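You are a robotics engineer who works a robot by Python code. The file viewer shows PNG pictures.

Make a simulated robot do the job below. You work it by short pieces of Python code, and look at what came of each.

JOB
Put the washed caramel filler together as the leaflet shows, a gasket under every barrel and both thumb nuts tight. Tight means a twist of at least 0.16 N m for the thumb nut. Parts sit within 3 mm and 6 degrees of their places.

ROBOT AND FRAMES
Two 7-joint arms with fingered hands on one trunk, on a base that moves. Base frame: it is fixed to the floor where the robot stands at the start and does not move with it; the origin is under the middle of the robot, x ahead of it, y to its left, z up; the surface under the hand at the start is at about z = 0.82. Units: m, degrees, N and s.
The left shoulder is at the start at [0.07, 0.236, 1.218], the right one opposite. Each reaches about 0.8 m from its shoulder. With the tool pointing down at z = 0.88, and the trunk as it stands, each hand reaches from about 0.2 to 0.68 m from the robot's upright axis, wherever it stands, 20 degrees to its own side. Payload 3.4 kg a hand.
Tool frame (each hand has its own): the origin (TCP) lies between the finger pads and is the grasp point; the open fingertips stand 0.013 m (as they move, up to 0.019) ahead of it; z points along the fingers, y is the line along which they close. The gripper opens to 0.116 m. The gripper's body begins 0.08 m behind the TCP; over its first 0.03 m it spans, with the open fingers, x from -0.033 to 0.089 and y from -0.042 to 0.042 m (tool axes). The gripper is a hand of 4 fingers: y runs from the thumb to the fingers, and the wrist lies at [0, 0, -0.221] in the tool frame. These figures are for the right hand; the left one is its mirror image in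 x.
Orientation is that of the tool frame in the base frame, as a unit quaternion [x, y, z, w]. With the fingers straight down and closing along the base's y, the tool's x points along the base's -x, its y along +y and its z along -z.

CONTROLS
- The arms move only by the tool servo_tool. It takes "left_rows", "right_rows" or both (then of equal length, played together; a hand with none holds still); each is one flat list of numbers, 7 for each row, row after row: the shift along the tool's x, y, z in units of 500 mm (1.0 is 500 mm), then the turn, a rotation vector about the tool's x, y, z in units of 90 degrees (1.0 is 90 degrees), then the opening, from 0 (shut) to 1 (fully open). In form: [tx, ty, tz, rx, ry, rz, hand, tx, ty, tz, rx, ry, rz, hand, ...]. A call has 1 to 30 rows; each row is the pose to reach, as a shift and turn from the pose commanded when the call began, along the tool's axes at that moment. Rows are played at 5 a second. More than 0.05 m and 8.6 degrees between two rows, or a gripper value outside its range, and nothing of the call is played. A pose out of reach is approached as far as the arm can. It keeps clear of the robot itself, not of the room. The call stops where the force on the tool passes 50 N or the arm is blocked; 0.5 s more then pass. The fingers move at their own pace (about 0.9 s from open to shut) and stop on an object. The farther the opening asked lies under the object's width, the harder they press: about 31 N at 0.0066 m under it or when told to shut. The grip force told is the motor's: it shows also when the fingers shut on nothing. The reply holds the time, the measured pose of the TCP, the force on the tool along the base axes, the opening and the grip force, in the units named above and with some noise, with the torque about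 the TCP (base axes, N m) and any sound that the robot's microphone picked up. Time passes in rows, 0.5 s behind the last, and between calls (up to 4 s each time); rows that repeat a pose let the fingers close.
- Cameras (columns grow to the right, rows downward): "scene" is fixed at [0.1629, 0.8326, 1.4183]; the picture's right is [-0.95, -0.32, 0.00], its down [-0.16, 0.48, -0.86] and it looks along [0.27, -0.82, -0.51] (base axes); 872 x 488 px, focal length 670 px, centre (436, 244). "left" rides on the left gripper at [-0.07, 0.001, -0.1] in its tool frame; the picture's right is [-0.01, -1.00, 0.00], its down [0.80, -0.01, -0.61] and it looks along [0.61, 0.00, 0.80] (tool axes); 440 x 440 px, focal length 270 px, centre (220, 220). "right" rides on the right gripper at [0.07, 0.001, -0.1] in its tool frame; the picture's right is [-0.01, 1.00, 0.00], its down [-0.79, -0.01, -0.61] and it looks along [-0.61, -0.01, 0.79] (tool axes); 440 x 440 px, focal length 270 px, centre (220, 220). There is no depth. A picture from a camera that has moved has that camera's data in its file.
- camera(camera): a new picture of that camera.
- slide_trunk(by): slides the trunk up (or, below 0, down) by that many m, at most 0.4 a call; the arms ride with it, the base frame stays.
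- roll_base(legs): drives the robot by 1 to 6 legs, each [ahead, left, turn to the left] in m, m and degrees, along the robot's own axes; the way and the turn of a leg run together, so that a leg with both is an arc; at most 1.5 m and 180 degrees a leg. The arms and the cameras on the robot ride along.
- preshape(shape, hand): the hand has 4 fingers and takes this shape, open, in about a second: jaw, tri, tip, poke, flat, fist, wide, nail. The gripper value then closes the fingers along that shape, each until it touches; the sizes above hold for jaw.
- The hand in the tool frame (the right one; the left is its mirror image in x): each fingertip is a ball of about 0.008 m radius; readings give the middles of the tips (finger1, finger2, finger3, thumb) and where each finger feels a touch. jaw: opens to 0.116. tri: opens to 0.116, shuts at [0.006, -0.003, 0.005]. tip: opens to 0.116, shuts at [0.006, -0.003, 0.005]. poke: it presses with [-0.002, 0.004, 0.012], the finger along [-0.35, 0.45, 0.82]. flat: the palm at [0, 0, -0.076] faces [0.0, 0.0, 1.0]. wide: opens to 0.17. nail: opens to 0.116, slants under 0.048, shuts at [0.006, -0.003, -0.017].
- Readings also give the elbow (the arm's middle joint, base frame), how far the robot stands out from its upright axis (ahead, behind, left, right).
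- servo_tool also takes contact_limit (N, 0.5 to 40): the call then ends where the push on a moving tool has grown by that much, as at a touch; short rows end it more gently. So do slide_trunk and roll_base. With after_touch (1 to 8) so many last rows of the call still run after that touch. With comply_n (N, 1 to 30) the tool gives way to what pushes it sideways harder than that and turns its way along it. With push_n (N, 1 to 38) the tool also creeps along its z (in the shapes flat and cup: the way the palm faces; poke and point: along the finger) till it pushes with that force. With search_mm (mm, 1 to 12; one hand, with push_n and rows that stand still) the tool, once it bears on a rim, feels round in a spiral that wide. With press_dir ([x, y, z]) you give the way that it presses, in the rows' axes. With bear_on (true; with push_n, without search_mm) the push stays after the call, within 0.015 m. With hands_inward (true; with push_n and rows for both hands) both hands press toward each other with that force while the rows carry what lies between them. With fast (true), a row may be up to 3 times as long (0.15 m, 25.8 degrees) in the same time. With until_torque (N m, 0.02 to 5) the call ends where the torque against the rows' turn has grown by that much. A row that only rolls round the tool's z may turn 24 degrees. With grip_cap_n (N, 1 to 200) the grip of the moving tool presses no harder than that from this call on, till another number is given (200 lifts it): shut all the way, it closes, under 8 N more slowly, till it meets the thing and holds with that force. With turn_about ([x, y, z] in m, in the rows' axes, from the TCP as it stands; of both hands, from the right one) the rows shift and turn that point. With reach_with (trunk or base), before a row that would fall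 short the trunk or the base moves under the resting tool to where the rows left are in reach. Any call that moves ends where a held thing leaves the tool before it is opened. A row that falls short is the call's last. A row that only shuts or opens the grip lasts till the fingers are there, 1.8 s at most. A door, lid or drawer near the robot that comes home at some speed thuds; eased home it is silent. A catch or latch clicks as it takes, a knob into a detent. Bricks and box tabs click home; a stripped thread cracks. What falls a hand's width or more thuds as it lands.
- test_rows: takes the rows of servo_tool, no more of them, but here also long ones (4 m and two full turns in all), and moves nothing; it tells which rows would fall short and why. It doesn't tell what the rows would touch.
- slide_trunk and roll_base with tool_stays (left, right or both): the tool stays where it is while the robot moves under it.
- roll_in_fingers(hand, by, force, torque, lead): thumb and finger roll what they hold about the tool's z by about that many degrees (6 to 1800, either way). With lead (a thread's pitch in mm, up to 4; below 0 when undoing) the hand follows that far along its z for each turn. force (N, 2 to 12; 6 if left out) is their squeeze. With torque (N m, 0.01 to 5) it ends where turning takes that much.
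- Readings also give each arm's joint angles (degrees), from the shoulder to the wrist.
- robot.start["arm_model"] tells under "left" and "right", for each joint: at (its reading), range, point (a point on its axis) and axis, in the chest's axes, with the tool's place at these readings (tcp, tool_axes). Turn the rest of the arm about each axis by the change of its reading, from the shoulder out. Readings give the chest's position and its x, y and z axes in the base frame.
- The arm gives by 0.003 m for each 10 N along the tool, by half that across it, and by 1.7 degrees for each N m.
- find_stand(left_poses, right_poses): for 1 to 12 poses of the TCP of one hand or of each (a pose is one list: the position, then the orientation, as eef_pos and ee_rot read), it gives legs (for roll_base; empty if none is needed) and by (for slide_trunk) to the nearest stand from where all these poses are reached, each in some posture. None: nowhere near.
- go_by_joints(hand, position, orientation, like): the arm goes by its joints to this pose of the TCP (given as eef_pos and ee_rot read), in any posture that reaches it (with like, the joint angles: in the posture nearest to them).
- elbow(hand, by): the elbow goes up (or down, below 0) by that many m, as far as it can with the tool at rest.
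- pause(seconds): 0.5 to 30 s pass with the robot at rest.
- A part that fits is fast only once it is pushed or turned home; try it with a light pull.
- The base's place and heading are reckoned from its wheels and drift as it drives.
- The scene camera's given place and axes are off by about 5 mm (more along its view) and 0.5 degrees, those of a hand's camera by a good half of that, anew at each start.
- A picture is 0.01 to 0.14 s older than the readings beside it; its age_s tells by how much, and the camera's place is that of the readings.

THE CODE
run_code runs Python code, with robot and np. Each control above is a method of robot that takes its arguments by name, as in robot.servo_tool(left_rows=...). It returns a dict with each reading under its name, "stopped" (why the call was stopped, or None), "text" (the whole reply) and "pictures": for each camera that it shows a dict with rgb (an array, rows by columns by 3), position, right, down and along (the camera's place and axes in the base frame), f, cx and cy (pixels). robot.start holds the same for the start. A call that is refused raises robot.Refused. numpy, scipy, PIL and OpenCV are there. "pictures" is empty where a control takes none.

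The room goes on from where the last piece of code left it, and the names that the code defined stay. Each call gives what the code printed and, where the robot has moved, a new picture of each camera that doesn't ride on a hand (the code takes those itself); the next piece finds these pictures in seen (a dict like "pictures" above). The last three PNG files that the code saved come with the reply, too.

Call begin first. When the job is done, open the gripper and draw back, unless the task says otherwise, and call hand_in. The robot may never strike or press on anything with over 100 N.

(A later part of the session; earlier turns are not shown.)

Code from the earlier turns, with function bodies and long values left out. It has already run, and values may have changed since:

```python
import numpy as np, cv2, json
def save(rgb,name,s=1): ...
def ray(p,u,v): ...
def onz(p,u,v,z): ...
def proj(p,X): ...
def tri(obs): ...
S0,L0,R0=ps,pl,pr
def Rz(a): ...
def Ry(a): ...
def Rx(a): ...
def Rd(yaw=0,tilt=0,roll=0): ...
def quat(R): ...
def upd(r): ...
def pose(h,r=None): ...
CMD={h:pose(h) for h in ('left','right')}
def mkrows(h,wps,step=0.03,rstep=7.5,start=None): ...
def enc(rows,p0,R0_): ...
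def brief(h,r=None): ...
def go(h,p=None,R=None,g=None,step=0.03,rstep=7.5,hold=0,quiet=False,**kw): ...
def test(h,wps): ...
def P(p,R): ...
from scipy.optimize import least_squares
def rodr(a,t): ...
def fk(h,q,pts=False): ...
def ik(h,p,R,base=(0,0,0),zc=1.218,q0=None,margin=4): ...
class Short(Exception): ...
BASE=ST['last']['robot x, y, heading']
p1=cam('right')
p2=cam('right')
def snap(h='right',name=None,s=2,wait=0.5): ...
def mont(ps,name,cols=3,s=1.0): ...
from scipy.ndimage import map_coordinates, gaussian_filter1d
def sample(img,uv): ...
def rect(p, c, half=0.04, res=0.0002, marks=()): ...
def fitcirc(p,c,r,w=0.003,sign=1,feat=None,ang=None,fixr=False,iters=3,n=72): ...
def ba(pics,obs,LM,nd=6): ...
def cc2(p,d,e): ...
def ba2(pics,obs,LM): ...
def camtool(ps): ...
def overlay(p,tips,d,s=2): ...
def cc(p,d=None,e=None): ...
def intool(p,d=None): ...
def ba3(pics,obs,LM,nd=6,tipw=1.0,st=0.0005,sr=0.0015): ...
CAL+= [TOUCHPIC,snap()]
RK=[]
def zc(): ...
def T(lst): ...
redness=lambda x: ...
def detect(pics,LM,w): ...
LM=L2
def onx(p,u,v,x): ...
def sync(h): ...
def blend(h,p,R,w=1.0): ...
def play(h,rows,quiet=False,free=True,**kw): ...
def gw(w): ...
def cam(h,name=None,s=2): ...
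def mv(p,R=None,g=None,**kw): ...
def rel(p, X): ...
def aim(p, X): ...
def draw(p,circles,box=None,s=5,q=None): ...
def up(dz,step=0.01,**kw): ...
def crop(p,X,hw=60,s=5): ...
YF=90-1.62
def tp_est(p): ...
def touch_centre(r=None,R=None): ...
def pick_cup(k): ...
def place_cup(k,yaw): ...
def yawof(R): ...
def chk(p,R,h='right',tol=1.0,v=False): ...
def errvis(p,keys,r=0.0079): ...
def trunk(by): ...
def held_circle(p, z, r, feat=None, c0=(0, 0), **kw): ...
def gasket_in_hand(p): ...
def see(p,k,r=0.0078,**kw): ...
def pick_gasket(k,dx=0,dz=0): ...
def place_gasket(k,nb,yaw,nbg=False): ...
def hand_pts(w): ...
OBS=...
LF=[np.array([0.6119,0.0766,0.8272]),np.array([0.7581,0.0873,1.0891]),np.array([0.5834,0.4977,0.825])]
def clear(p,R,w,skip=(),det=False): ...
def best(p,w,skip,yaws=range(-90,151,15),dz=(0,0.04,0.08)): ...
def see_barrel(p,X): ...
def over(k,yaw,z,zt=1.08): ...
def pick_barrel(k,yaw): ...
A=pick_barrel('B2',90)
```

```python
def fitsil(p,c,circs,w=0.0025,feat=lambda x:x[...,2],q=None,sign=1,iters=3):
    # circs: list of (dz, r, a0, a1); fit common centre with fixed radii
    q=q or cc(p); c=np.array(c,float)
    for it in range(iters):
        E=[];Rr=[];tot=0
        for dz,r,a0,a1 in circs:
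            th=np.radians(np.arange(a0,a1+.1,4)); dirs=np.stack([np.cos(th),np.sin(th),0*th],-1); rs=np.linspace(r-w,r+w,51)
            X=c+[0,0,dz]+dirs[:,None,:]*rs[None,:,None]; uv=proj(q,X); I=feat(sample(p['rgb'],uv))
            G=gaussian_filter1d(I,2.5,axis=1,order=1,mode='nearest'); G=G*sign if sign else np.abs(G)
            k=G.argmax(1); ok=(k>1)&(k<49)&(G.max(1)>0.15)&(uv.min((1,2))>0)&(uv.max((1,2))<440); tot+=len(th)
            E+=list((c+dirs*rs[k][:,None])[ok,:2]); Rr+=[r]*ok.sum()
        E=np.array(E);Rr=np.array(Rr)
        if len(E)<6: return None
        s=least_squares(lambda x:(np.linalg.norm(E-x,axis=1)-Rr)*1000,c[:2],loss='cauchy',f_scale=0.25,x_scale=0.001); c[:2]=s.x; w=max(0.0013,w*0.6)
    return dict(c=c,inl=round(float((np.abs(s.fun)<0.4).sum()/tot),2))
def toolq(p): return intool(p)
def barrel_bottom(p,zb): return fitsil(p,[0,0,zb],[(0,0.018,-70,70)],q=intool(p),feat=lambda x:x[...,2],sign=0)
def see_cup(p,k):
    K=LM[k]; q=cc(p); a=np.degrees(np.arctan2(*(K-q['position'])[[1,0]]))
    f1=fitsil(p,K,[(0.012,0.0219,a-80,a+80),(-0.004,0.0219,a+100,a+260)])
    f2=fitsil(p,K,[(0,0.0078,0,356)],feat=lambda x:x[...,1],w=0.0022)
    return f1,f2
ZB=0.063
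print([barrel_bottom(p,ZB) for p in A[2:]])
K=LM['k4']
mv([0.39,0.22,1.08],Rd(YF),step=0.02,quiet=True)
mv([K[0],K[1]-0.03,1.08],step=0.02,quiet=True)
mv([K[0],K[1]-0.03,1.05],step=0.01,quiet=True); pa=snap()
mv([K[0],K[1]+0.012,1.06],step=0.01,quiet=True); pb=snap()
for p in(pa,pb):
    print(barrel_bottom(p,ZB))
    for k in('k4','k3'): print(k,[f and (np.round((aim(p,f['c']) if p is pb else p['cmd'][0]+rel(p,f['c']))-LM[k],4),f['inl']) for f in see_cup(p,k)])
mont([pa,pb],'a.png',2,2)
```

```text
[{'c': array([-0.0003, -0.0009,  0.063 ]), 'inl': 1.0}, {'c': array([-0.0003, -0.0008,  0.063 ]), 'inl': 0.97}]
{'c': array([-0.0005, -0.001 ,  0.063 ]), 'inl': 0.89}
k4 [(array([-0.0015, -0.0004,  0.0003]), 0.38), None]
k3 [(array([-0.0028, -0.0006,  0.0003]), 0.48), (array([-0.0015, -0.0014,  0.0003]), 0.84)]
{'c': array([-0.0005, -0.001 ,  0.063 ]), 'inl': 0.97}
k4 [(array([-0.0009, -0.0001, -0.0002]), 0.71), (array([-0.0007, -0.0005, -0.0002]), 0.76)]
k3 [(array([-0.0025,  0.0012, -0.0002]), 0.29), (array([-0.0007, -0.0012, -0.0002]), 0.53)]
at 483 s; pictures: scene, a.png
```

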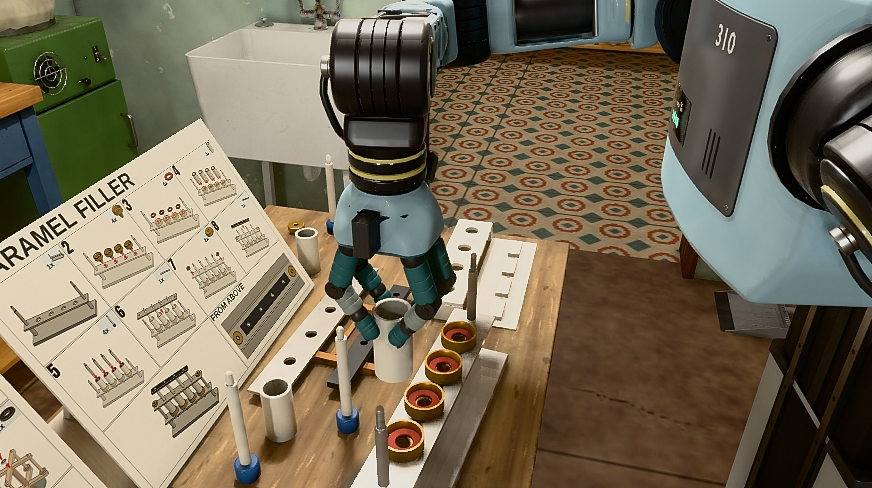

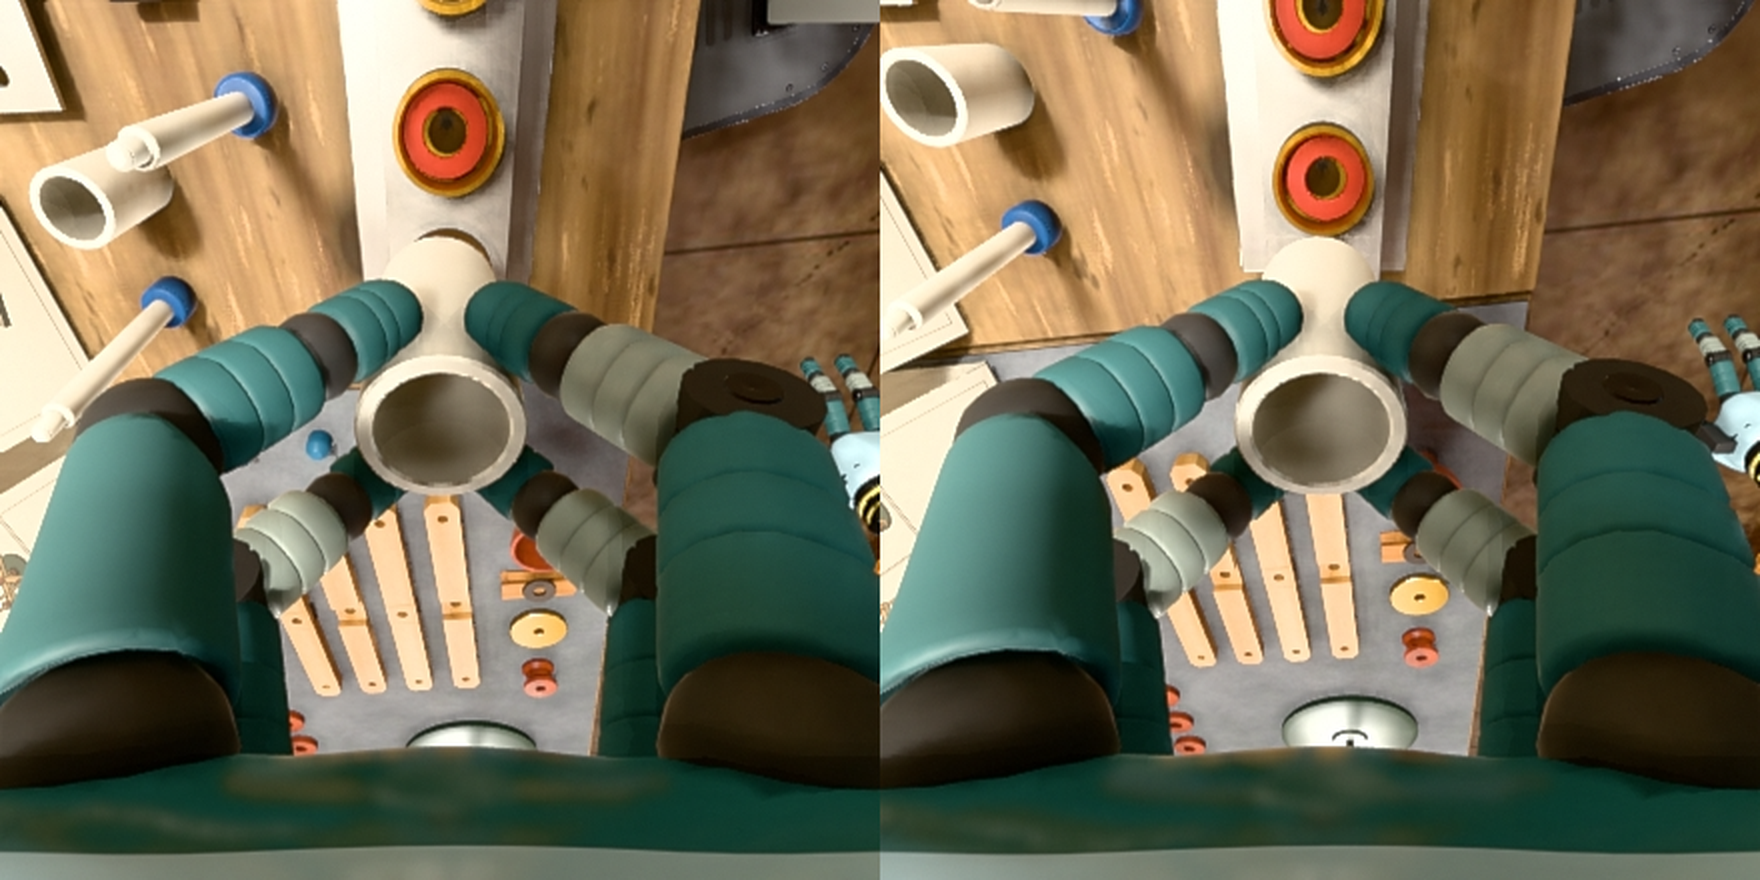

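```python
f1,f2=see_cup(pb,'k4'); t=aim(pb,(f1['c']+f2['c'])/2); b=barrel_bottom(pb,ZB)['c']; t=t-CMD['right'][1]@np.r_[b[:2],0]
mv([t[0],t[1],1.03],step=0.01,quiet=True)
mv([t[0],t[1],0.977],step=0.007,quiet=True,contact_limit=3)
p=snap()
def near_arc(p,k):
    K=LM[k]; q=cc(p); a=np.degrees(np.arctan2(*(K-q['position'])[[1,0]]))
    return fitsil(p,K,[(-0.004,0.0219,a+105,a+255)]),fitsil(p,K,[(0.012,0.0195,a+115,a+245)],feat=lambda x:x[...,1],w=0.002)
def tool2w(p,x):
    cc(p); return p['est'][0]+p['est'][1]@x
b=barrel_bottom(p,ZB); bw=tool2w(p,b['c']); print(b,bw,near_arc(p,'k4'))
fa,fb=near_arc(p,'k4')
save(draw(p,[(fa['c']+[0,0,-0.004],0.0219),(fa['c']+[0,0,0.012],0.0195),(bw,0.018)],box=(170,80,275,170),s=10),'a.png')
```

```text
{'c': array([-0.0004, -0.0011,  0.063 ]), 'inl': 1.0} [0.3411 0.3943 0.9138] ({'c': array([0.3408, 0.3936, 0.895 ]), 'inl': 0.95}, {'c': array([0.3415, 0.3939, 0.895 ]), 'inl': 0.58})
at 487 s; pictures: scene, a.png
```

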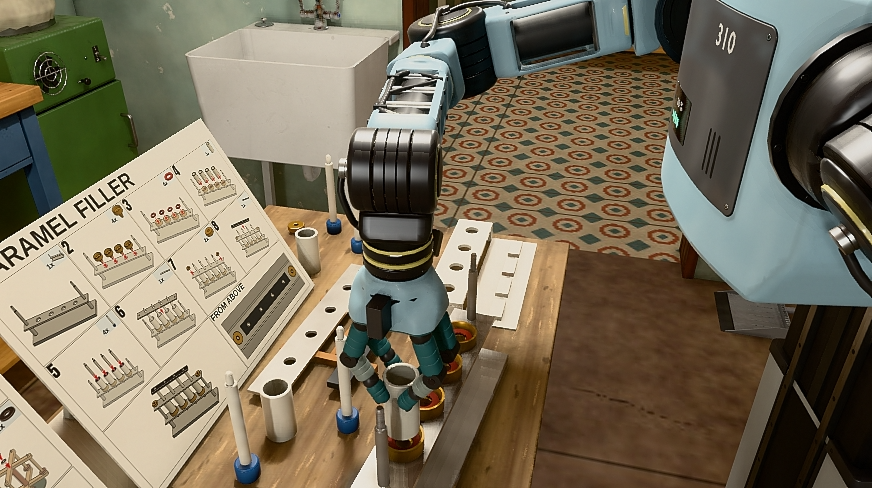

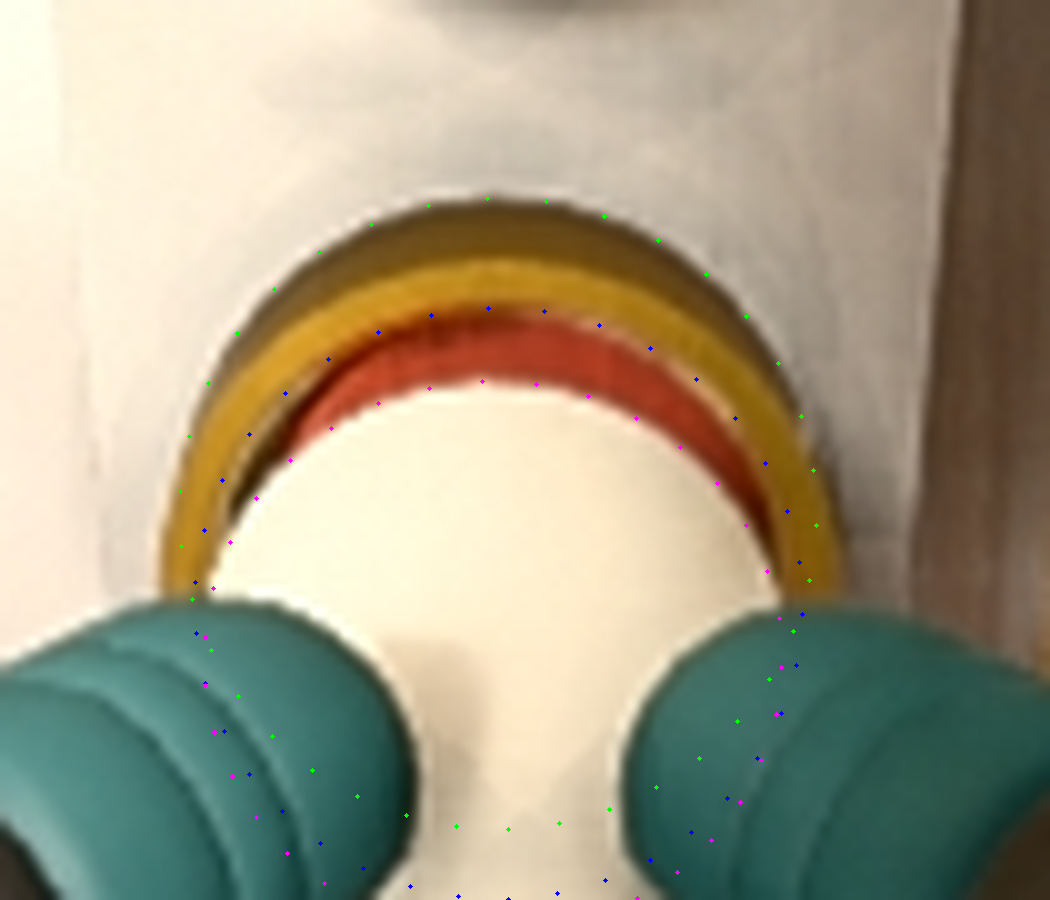

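```python
def seat_barrel(k,p):
    b=barrel_bottom(p,ZB); bw=tool2w(p,b['c']); fa,fb=near_arc(p,k); e=(fa['c']-bw)*[1,1,0]; print('err',e,b['inl'],fa['inl'])
    assert np.linalg.norm(e)<0.003 and fa['inl']>0.5 and b['inl']>0.5
    c=CMD['right'][0]+e; dz=CMD['right'][0][2]-p['est'][0][2]
    go('right',c,quiet=True,free=False)
    r=go('right',[c[0],c[1],0.898+ZB-0.003+dz],step=0.0012,contact_limit=3)
    zf=CMD['right'][0][2]-dz; print('bottom z',zf-ZB)
    assert zf-ZB<0.9005
    go('right',g=gw(0.032),hold=2,quiet=True)
    up(0.03,0.008,quiet=True); up(0.03,0.015,quiet=True); p=snap()
    f=see_barrel(p,LM[k]*[1,1,0]+[0,0,0.968]); print('top',f['c']-LM[k],f['r'],f['inl'])
    return p
p=seat_barrel('k4',p); save(p['rgb'],'a.png',2)
```

```text
err [-0.0004 -0.0007 -0.    ] 1.0 0.95
r t=492 p=[0.3394 0.3939 0.9588] yaw=88.5 z=[ 0.003 -0.    -1.   ] F=[0.3, -0.3, 1.8] M=[0.01, 0.01, 0.03] w=0.0138 f=9.6 stop=None
bottom z 0.8950687648535842
top [-0.0011 -0.0015  0.073 ] 0.01396302167427205 0.9583333333333334
at 496 s; pictures: scene, a.png
```

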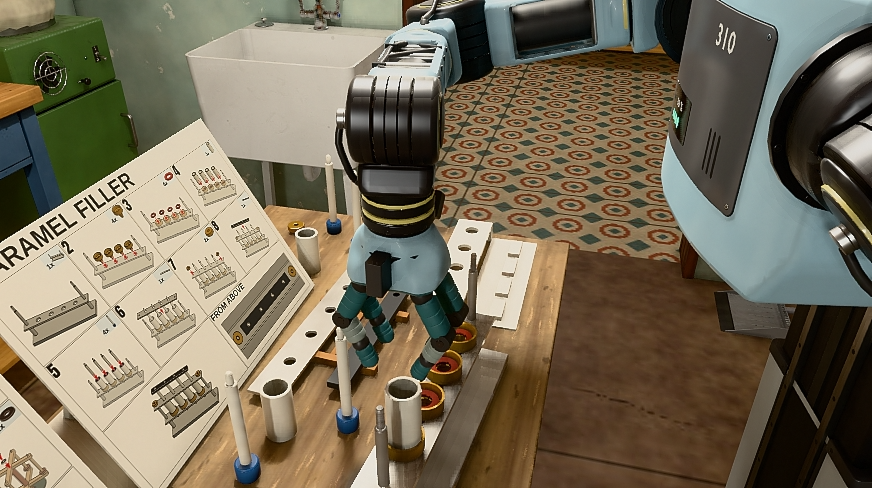

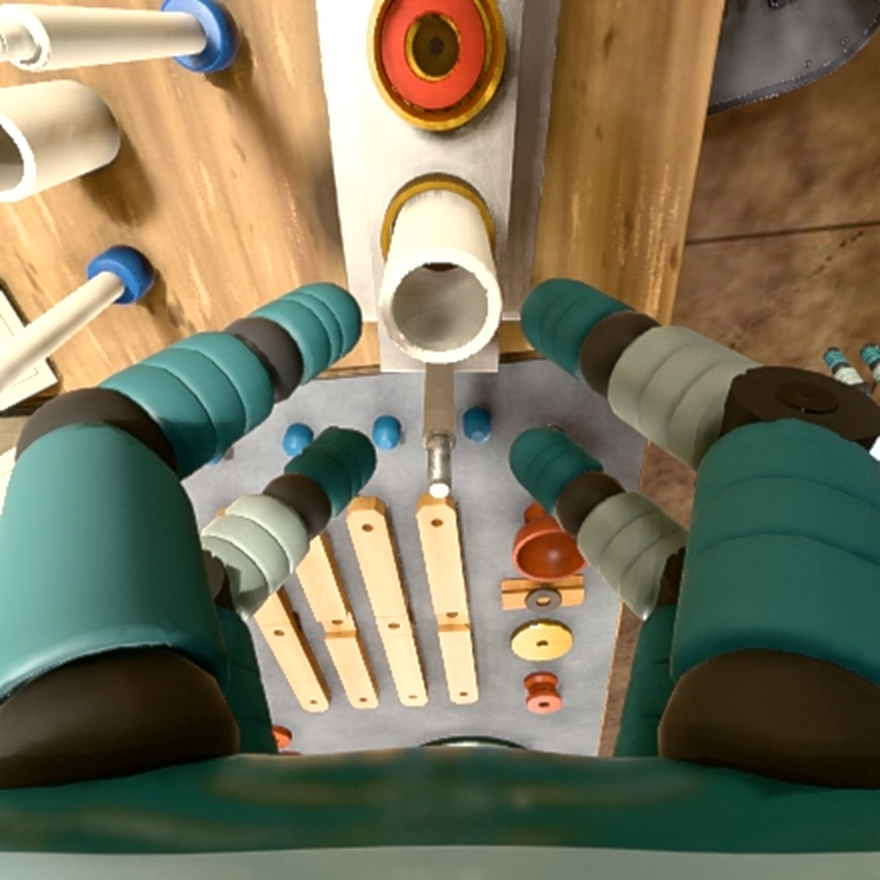

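```python
OBS['F4']=(*LM['k4'][:2],0.018,0.968)
def place_barrel(k):
    K=LM[k]
    mv([K[0]+0.03,K[1],1.08],Rd(YF),step=0.02,quiet=True)
    mv([K[0],K[1]+0.012,1.07],step=0.01,quiet=True); pb=snap()
    f1,f2=see_cup(pb,k); print(f1,f2); fs=[f['c'] for f in(f1,f2) if f and f['inl']>0.5]
    t=aim(pb,np.mean(fs,0)) if fs else K; b=barrel_bottom(pb,ZB); print(t-K,b); assert np.linalg.norm(b['c'][:2])<0.004 and np.linalg.norm((t-K)[:2])<0.004
    t=t-CMD['right'][1]@np.r_[b['c'][:2],0]
    mv([t[0],t[1],1.05],step=0.01,quiet=True)
    r=mv([t[0],t[1],0.977],step=0.007,quiet=True,contact_limit=3); assert not r['stopped']
    p=snap(); p2_=seat_barrel(k,p); OBS['F'+k[1]]=(*K[:2],0.018,0.968)
    return [p,p2_]
A=pick_barrel('B1',65); del OBS['B1']
B=place_barrel('k3'); mont(A+B,'a.png',3,1.3)
```

```text
far [-0.001   0.0001  0.0004] 0.013888938980783189 0.9305555555555556
clear (17, 'P1')
near [-0.0012 -0.0002  0.0003] 0.013976341105942333 0.8611111111111112
r t=507 p=[0.5095 0.3575 0.8836] yaw=65.0 z=[ 0.002  0.001 -1.   ] F=[0.2, 0.6, 0.3] M=[-0.01, -0.01, -0.02] w=0.0317 f=0.1 stop=None
r t=509 p=[0.5095 0.3574 0.8836] yaw=65.0 z=[ 0.002  0.001 -1.   ] F=[-0.1, 0.3, 0.5] M=[0.0, 0.01, 0.03] w=0.0135 f=7.5 stop=None
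[[0.0149, 0.0101, 0.004], [-0.0143, 0.0095, 0.0043], [-0.0139, -0.0112, 0.004], [0.0155, -0.0095, 0.0043]]
r t=514 p=[0.5104 0.3583 1.0808] yaw=64.9 z=[-0.004 -0.    -1.   ] F=[-0.6, 0.1, -0.5] M=[0.05, 0.02, 0.0] w=0.0134 f=7.0 stop=None
(4, array([0.0006, 0.0001, 0.0038]))
{'c': array([0.3396, 0.3326, 0.895 ]), 'inl': 0.7} {'c': array([0.3399, 0.3324, 0.895 ]), 'inl': 0.84}
[-0.0003 -0.0025 -0.0002] {'c': array([-0.0003,  0.0003,  0.063 ]), 'inl': 0.64}
err [ 0.0019  0.0008 -0.    ] 0.94 0.97
r t=529 p=[0.3412 0.3319 0.9601] yaw=88.2 z=[-0.003  0.    -1.   ] F=[-0.6, 0.7, 1.9] M=[0.02, -0.03, -0.03] w=0.0121 f=8.4 stop=stopped in row 16 (right hand): the force on the tool changed by as much as was asked; the commanded pose now lies on the row's line, as far along as the tool got
bottom z 0.8966220022297329
top [ 0.0022 -0.0012  0.073 ] 0.013965055194847802 0.9027777777777778
at 533 s; pictures: scene, a.png
```

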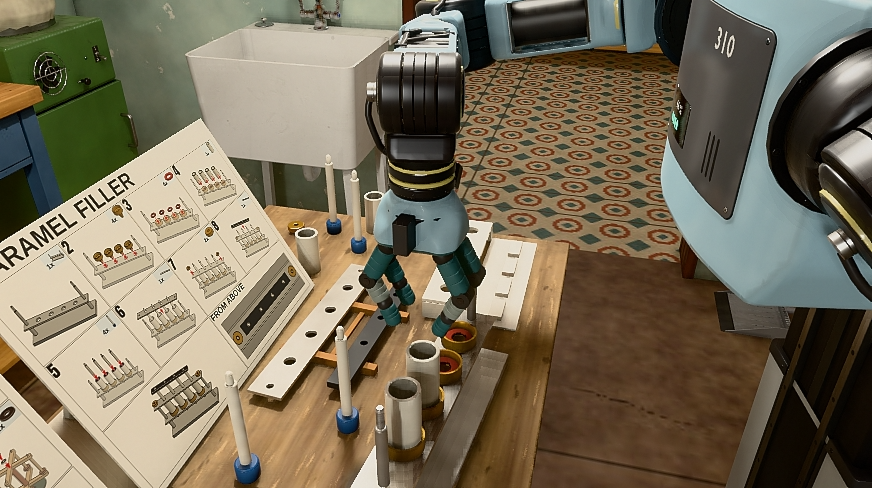

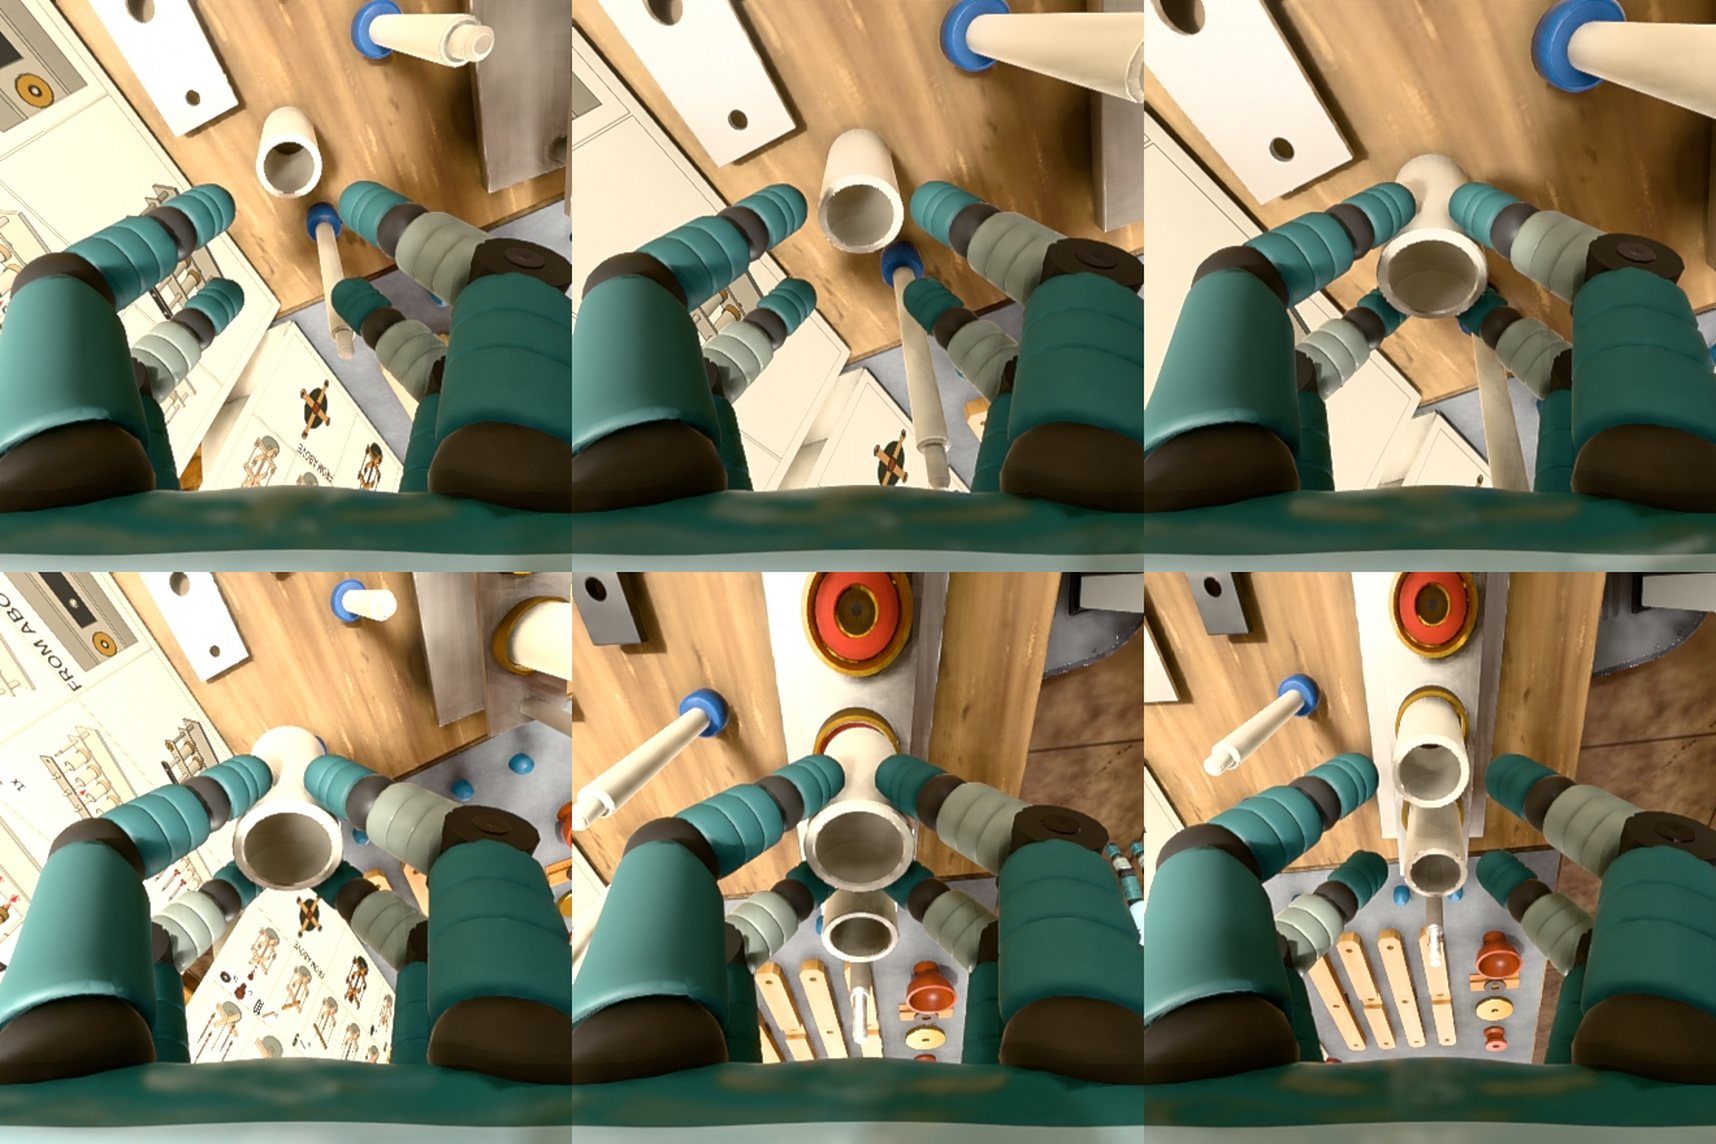

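```python
mv([*CMD['right'][0][:2],1.08],g=0.6,quiet=True)
CO=[]
for p,y,t in [([0.56,0.02,1.06],60,0),([0.60,-0.05,1.02],0,0),([0.60,-0.08,1.02],50,0),([0.62,-0.03,1.02],-50,0),([0.63,-0.04,1.02],85,0)]:
    print(clear(np.array(p),Rd(y,t),0.07))
    mv(p,Rd(y,t),quiet=True); CO.append(snap())
mont(CO,'a.png',3,1.5)
```

```text
(81, 'P3')
(50, 'P3')
(38, 'P4')
(39, 'P3')
(37, 'P3')
at 552 s; pictures: scene, a.png
```

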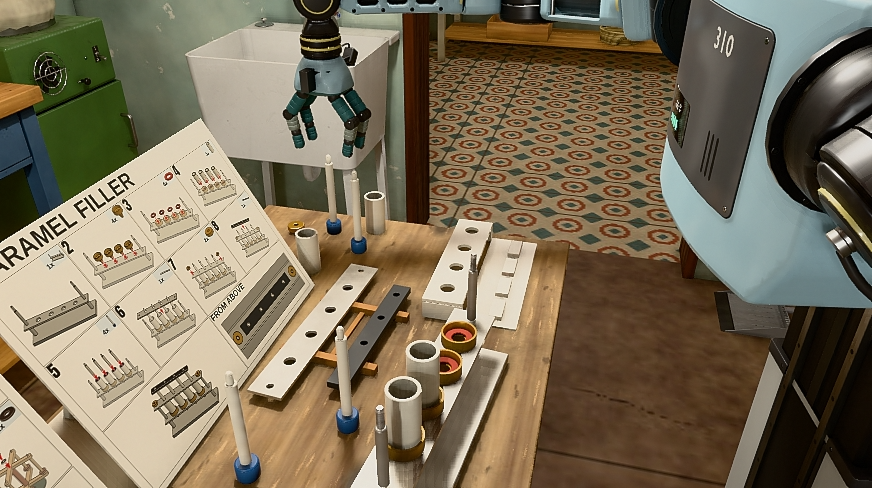

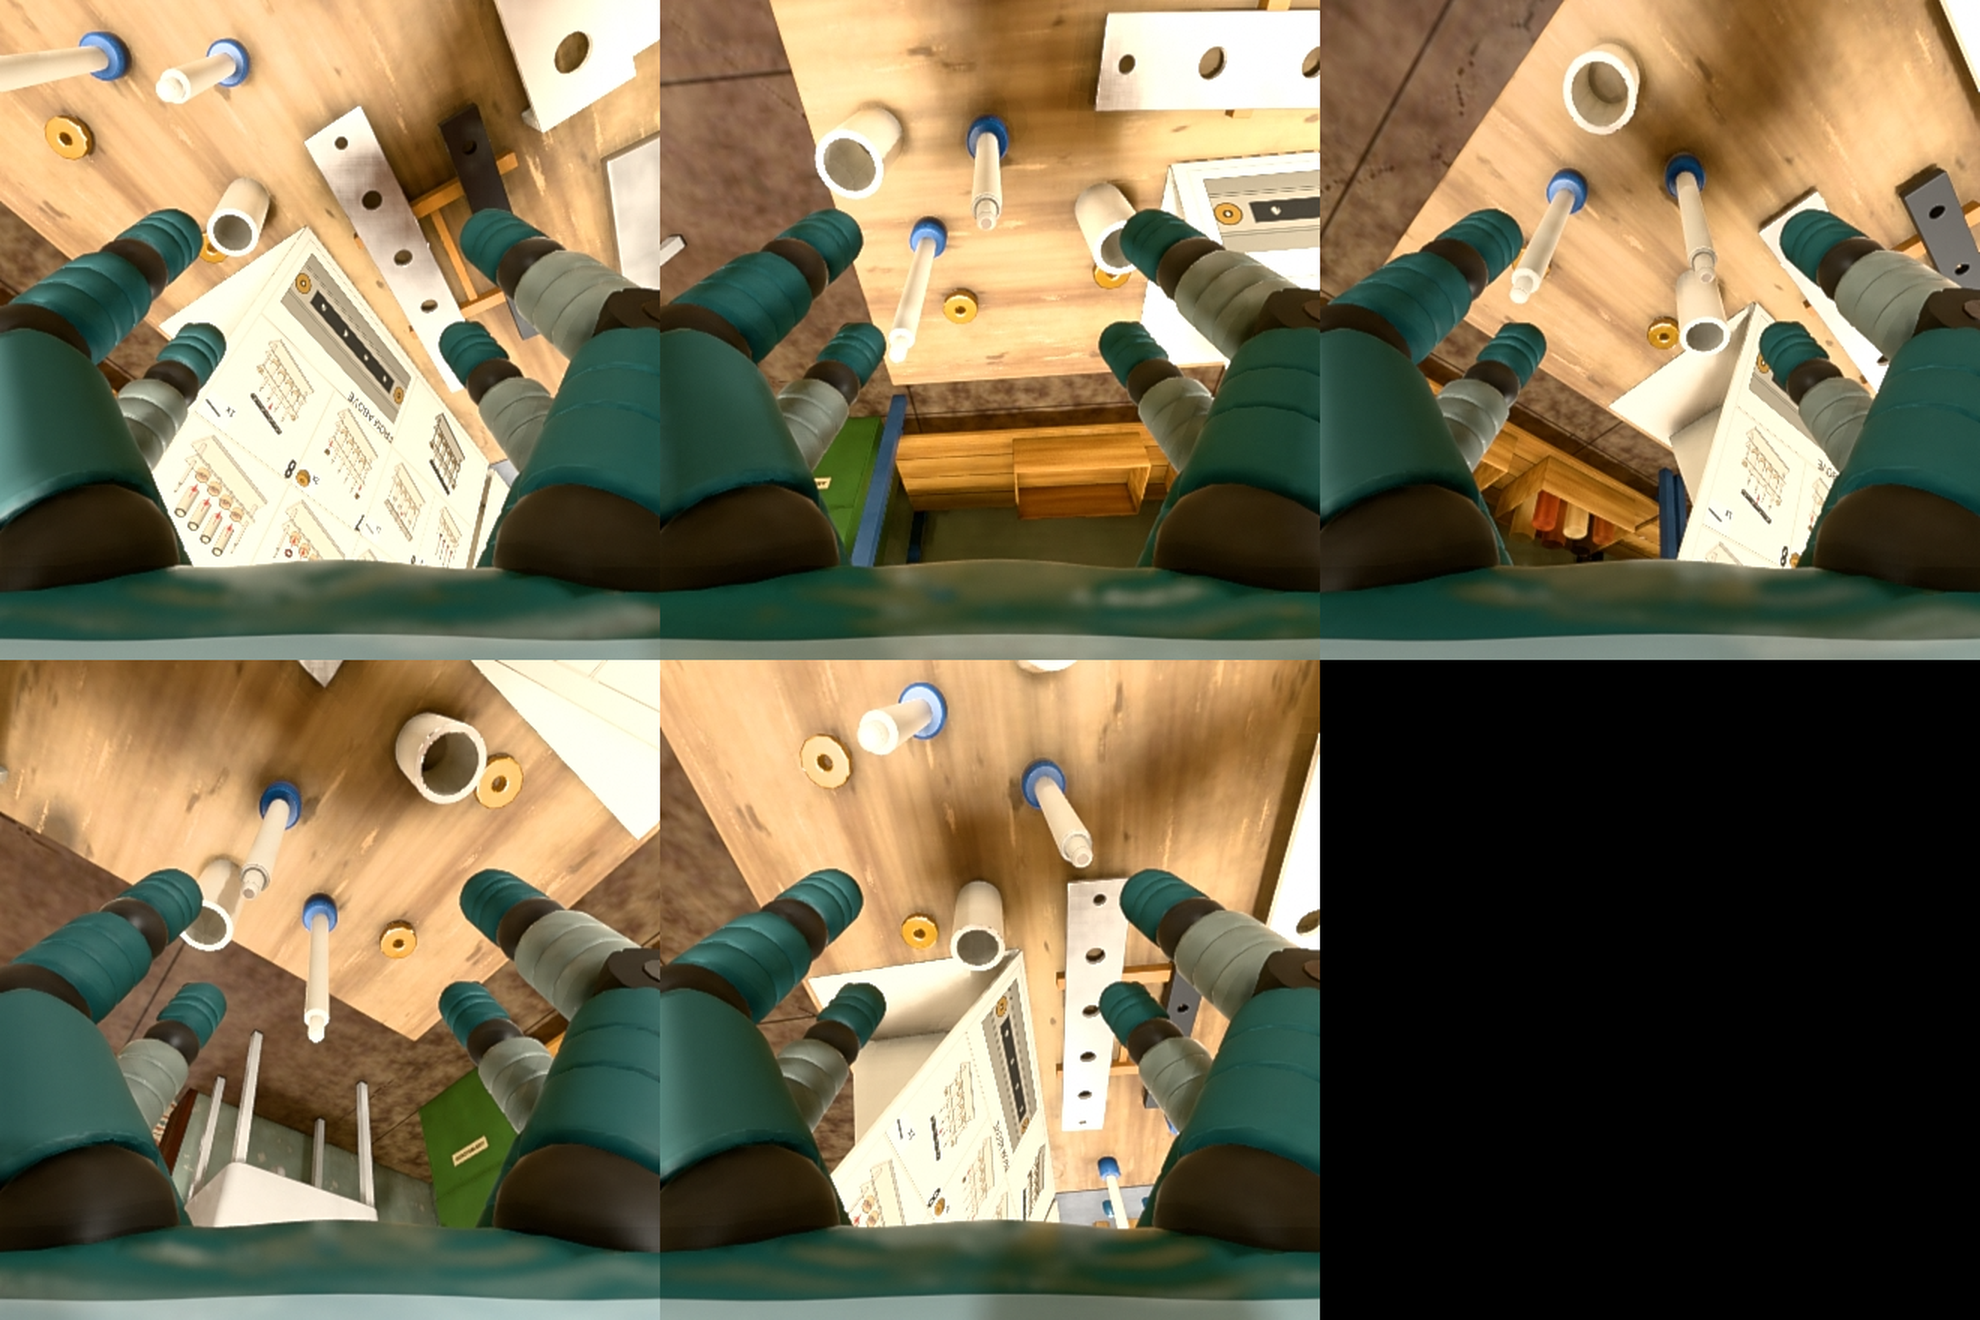

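```python
def TT(o): return T([(CO[i],(u%660)/1.5,(v%660)/1.5) for i,u,v in o])
print('P3 top',TT([(0,168,89),(1,986,221),(2,1706,274),(3,251,891),(4,1082,855)]))
print('P4 top',TT([(1,899,356),(2,1519,296),(3,316,1035),(4,875,736)]))
print('N1',TT([(0,68,138),(1,960,309),(3,398,942),(4,824,762)]))
print('N2',TT([(2,1662,335),(3,500,783),(4,919,932)]))
print('leaf corner',TT([(0,303,227),(1,1169,165),(2,1755,303),(4,1017,951)]))
print('stand far corner',TT([(0,160,328),(2,1609,409),(3,640,839),(4,808,978)]))
for k in('B3','B4'):
    for p in CO:
        f=see_barrel(p,[*OBS[k][:2],0.89]); 
        if f and f['inl']>0.6: print(k,f['c'],f['inl'])
# leaflet's side edge: plane through camera and image line
def eplane(p,a,b):
    o,d1=ray(cc(p),*a); _,d2=ray(cc(p),*b); n=np.cross(d1,d2); n/=np.linalg.norm(n); return n,n@o
pl=[eplane(CO[0],(303/1.5,227/1.5),(160/1.5,442/1.5)),eplane(CO[2],((1755-1320)/1.5,303/1.5),((1678-1320)/1.5,560/1.5)),eplane(CO[4],((1017-660)/1.5,(951-660)/1.5),((838-660)/1.5,(1185-660)/1.5)),eplane(p2,(440-795/2.5,440-893/2.5),(440-797/2.5,440-214/2.5))]
for z in(0.83,0.9,0.96,1.08):
    A_=np.array([n[:2] for n,_ in pl]); b_=np.array([d-n[2]*z for n,d in pl]); x=np.linalg.lstsq(A_,b_,rcond=None)[0]; print(z,x,A_@x-b_)
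```

```text
P3 top (array([ 0.5947, -0.0508,  0.967 ]), [array([0.4, 1.2]), array([ 0.6, -0.6]), array([-1. ,  0.1]), array([-1.2,  0.3]), array([-0. , -0.2])])
P4 top (array([ 0.6627, -0.095 ,  0.9679]), [array([-0.4, -0.8]), array([0.4, 0.3]), array([-0.6,  0.1]), array([-1.7,  0.9])])
N1 (array([ 0.7304, -0.0756,  0.8297]), [array([0.1, 0.3]), array([ 0.4, -0.1]), array([0.3, 0.5]), array([ 0.5, -0.9])])
N2 (array([0.6966, 0.0504, 0.8277]), [array([0.3, 0.3]), array([-0., -0.]), array([-0.2, -0.4])])
leaf corner (array([0.6157, 0.0752, 0.8269]), [array([1.7, 0.2]), array([0.2, 2.2]), array([-1.4,  0.7]), array([ 1.6, -1.5])])
stand far corner (array([0.8068, 0.0926, 0.8224]), [array([-0.1, -0.1]), array([-0.4, -0.8]), array([-0.1,  0.1]), array([0.1, 1.3])])
B3 [ 0.5948 -0.1253  0.89  ] 1.0
B3 [ 0.5943 -0.1246  0.89  ] 1.0
B3 [ 0.5948 -0.1246  0.89  ] 0.6805555555555556
B4 [0.6455 0.0314 0.89  ] 1.0
B4 [0.6445 0.0325 0.89  ] 0.9305555555555556
B4 [0.6449 0.033  0.89  ] 0.9305555555555556
B4 [0.6452 0.033  0.89  ] 0.9722222222222222
0.83 [0.6174 0.0749] [-0.0016  0.0015 -0.0002  0.0005]
0.9 [0.6559 0.0784] [-0.0009 -0.0001  0.0007  0.0004]
0.96 [0.6889 0.0814] [-0.0003 -0.0014  0.0015  0.0004]
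1.08 [0.7549 0.0873] [ 0.0009 -0.0041  0.0032  0.0002]
at 552 s; pictures: none, as the robot has not moved
```

```python
OBS.update(B3=(0.5946,-0.1248,0.018,0.89),B4=(0.645,0.0325,0.018,0.89),P3=(0.5943,-0.0508,0.006,0.97),P4=(0.6628,-0.0953,0.006,0.97))
LF[0]=np.array([0.6157,0.075,0.827]); LF[1]=np.array([0.7581,0.0873,1.0891])
best([*OBS['B3'][:2],0.883],0.032,('B3',),yaws=range(40,80,4)); best([*OBS['B4'][:2],0.883],0.032,('B4',),yaws=range(70,106,4))
A=pick_barrel('B3',56); del OBS['B3']
B=place_barrel('k2'); mont(A+B,'a.png',3,1.3)
```

```text
[(40, (10, 'P3')), (44, (13, 'P3')), (48, (16, 'P3')), (52, (18, 'P3')), (56, (21, 'P3')), (60, (20, 'P4')), (64, (17, 'P4')), (68, (15, 'P4')), (72, (12, 'P4')), (76, (9, 'P4'))]
[(70, (7, 'P3')), (74, (7, 'P3')), (78, (9, 'P3')), (82, (15, 'P3')), (86, (17, 'leaf')), (90, (15, 'leaf')), (94, (11, 'leaf')), (98, (9, 'leaf')), (102, (7, 'leaf'))]
far [0.0017 0.0001 0.0001] 0.014007392351073237 0.7777777777777778
clear (20, 'P3')
near [ 0.0022 -0.001  -0.0004] 0.013943425130586232 0.6666666666666666
r t=565 p=[ 0.5955 -0.1258  0.882 ] yaw=55.8 z=[ 0.  0. -1.] F=[0.7, -0.5, 0.0] M=[0.01, 0.0, -0.02] w=0.0327 f=0.1 stop=None
r t=567 p=[ 0.5952 -0.126   0.8817] yaw=55.8 z=[ 0.  0. -1.] F=[-0.1, 0.6, 0.8] M=[-0.04, 0.01, -0.01] w=0.0157 f=9.2 stop=None
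[[0.0146, 0.0116, 0.0025], [-0.015, 0.0103, 0.0032], [-0.0141, -0.0107, 0.0031], [0.0159, -0.0084, 0.0031]]
r t=572 p=[ 0.5966 -0.1248  1.0802] yaw=55.8 z=[ 0.001  0.003 -1.   ] F=[0.5, 0.1, 0.2] M=[0.03, 0.0, -0.03] w=0.015 f=9.0 stop=None
(4, array([0.0002, 0.0005, 0.003 ]))
{'c': array([0.3377, 0.2744, 0.895 ]), 'inl': 0.73} {'c': array([0.338 , 0.2742, 0.895 ]), 'inl': 0.71}
[ 0.0003 -0.0007 -0.0001] {'c': array([ 0.0015, -0.0004,  0.063 ]), 'inl': 0.42}
err [-0.     -0.0012 -0.    ] 1.0 0.97
r t=590 p=[0.3365 0.2735 0.9599] yaw=88.4 z=[ 0.003 -0.003 -1.   ] F=[0.2, 1.0, 1.4] M=[0.04, -0.02, 0.03] w=0.0152 f=9.9 stop=stopped in row 16 (right hand): the force on the tool changed by as much as was asked; the commanded pose now lies on the row's line, as far along as the tool got
bottom z 0.8963752833581151
top [ 0.0006 -0.0001  0.073 ] 0.014040155782405023 0.9305555555555556
at 594 s; pictures: scene, a.png
```

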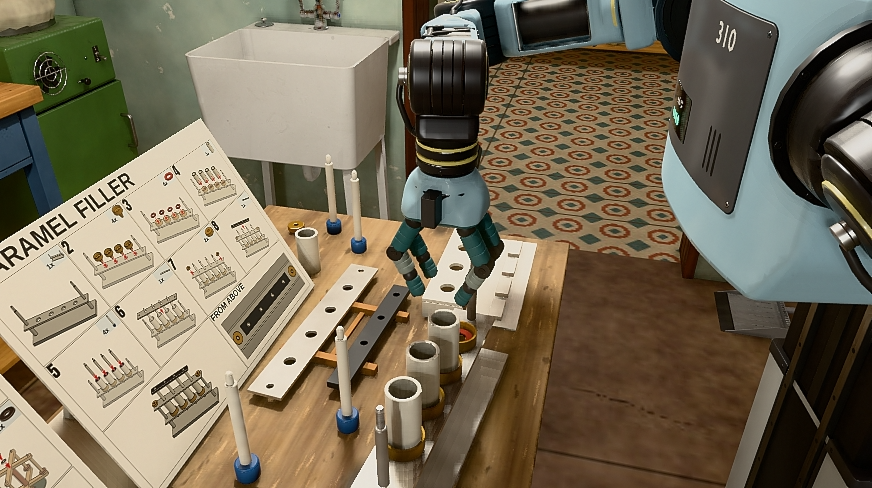

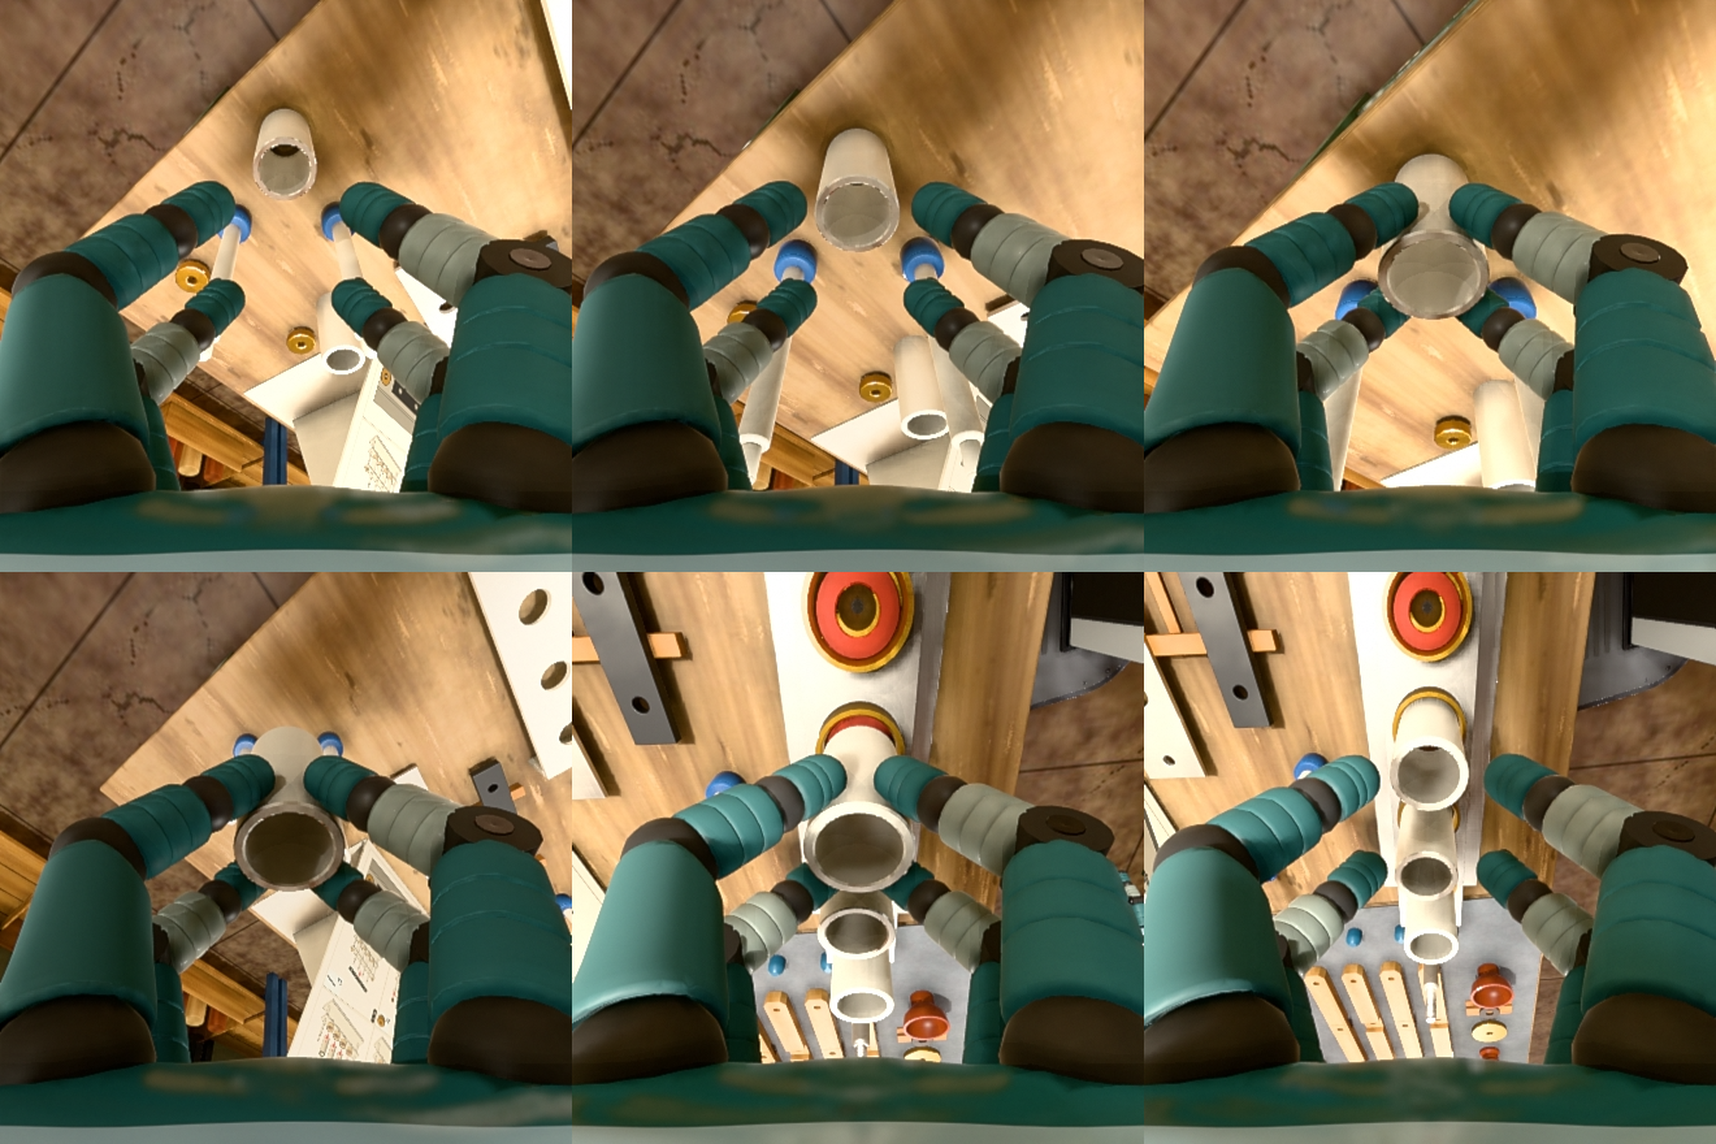

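```python
A=pick_barrel('B4',85); del OBS['B4']
B=place_barrel('k1'); mont(A+B,'a.png',3,1.3)
```

```text
far [-0.     -0.0003  0.0005] 0.014041807116409902 0.8194444444444444
clear (18, 'leaf')
near [-0.0006 -0.0013  0.0001] 0.014110668925595968 0.8611111111111112
r t=608 p=[0.6457 0.032  0.8827] yaw=85.1 z=[-0.001  0.001 -1.   ] F=[-0.6, 0.5, -1.3] M=[-0.01, -0.04, 0.0] w=0.0336 f=0.0 stop=None
r t=611 p=[0.6457 0.032  0.8826] yaw=85.1 z=[-0.001  0.001 -1.   ] F=[0.1, -0.6, -0.2] M=[0.0, 0.0, -0.01] w=0.0107 f=9.7 stop=None
[[0.0149, 0.0078, 0.0054], [-0.0155, 0.0072, 0.0051], [-0.0146, -0.0076, 0.0042], [0.0151, -0.0075, 0.0035]]
r t=616 p=[0.6443 0.0325 1.0794] yaw=85.1 z=[-0.001  0.001 -1.   ] F=[0.3, -0.2, -0.2] M=[0.01, -0.05, 0.0] w=0.0109 f=10.1 stop=None
(4, array([0.0004, 0.0004, 0.0053]))
{'c': array([0.3367, 0.215 , 0.895 ]), 'inl': 0.71} {'c': array([0.337 , 0.2147, 0.895 ]), 'inl': 0.86}
[0.0009 0.0006 0.0001] {'c': array([ 0.0008, -0.002 ,  0.063 ]), 'inl': 0.36}
err [ 0.002  -0.0013 -0.    ] 1.0 0.92
r t=634 p=[0.3376 0.2139 0.9583] yaw=88.5 z=[ 0.004 -0.001 -1.   ] F=[-0.4, 0.0, 0.9] M=[-0.01, -0.01, 0.02] w=0.0099 f=9.9 stop=None
bottom z 0.8950442459016308
top [0.0008 0.0007 0.073 ] 0.01402395934444249 1.0
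at 638 s; pictures: scene, a.png
```

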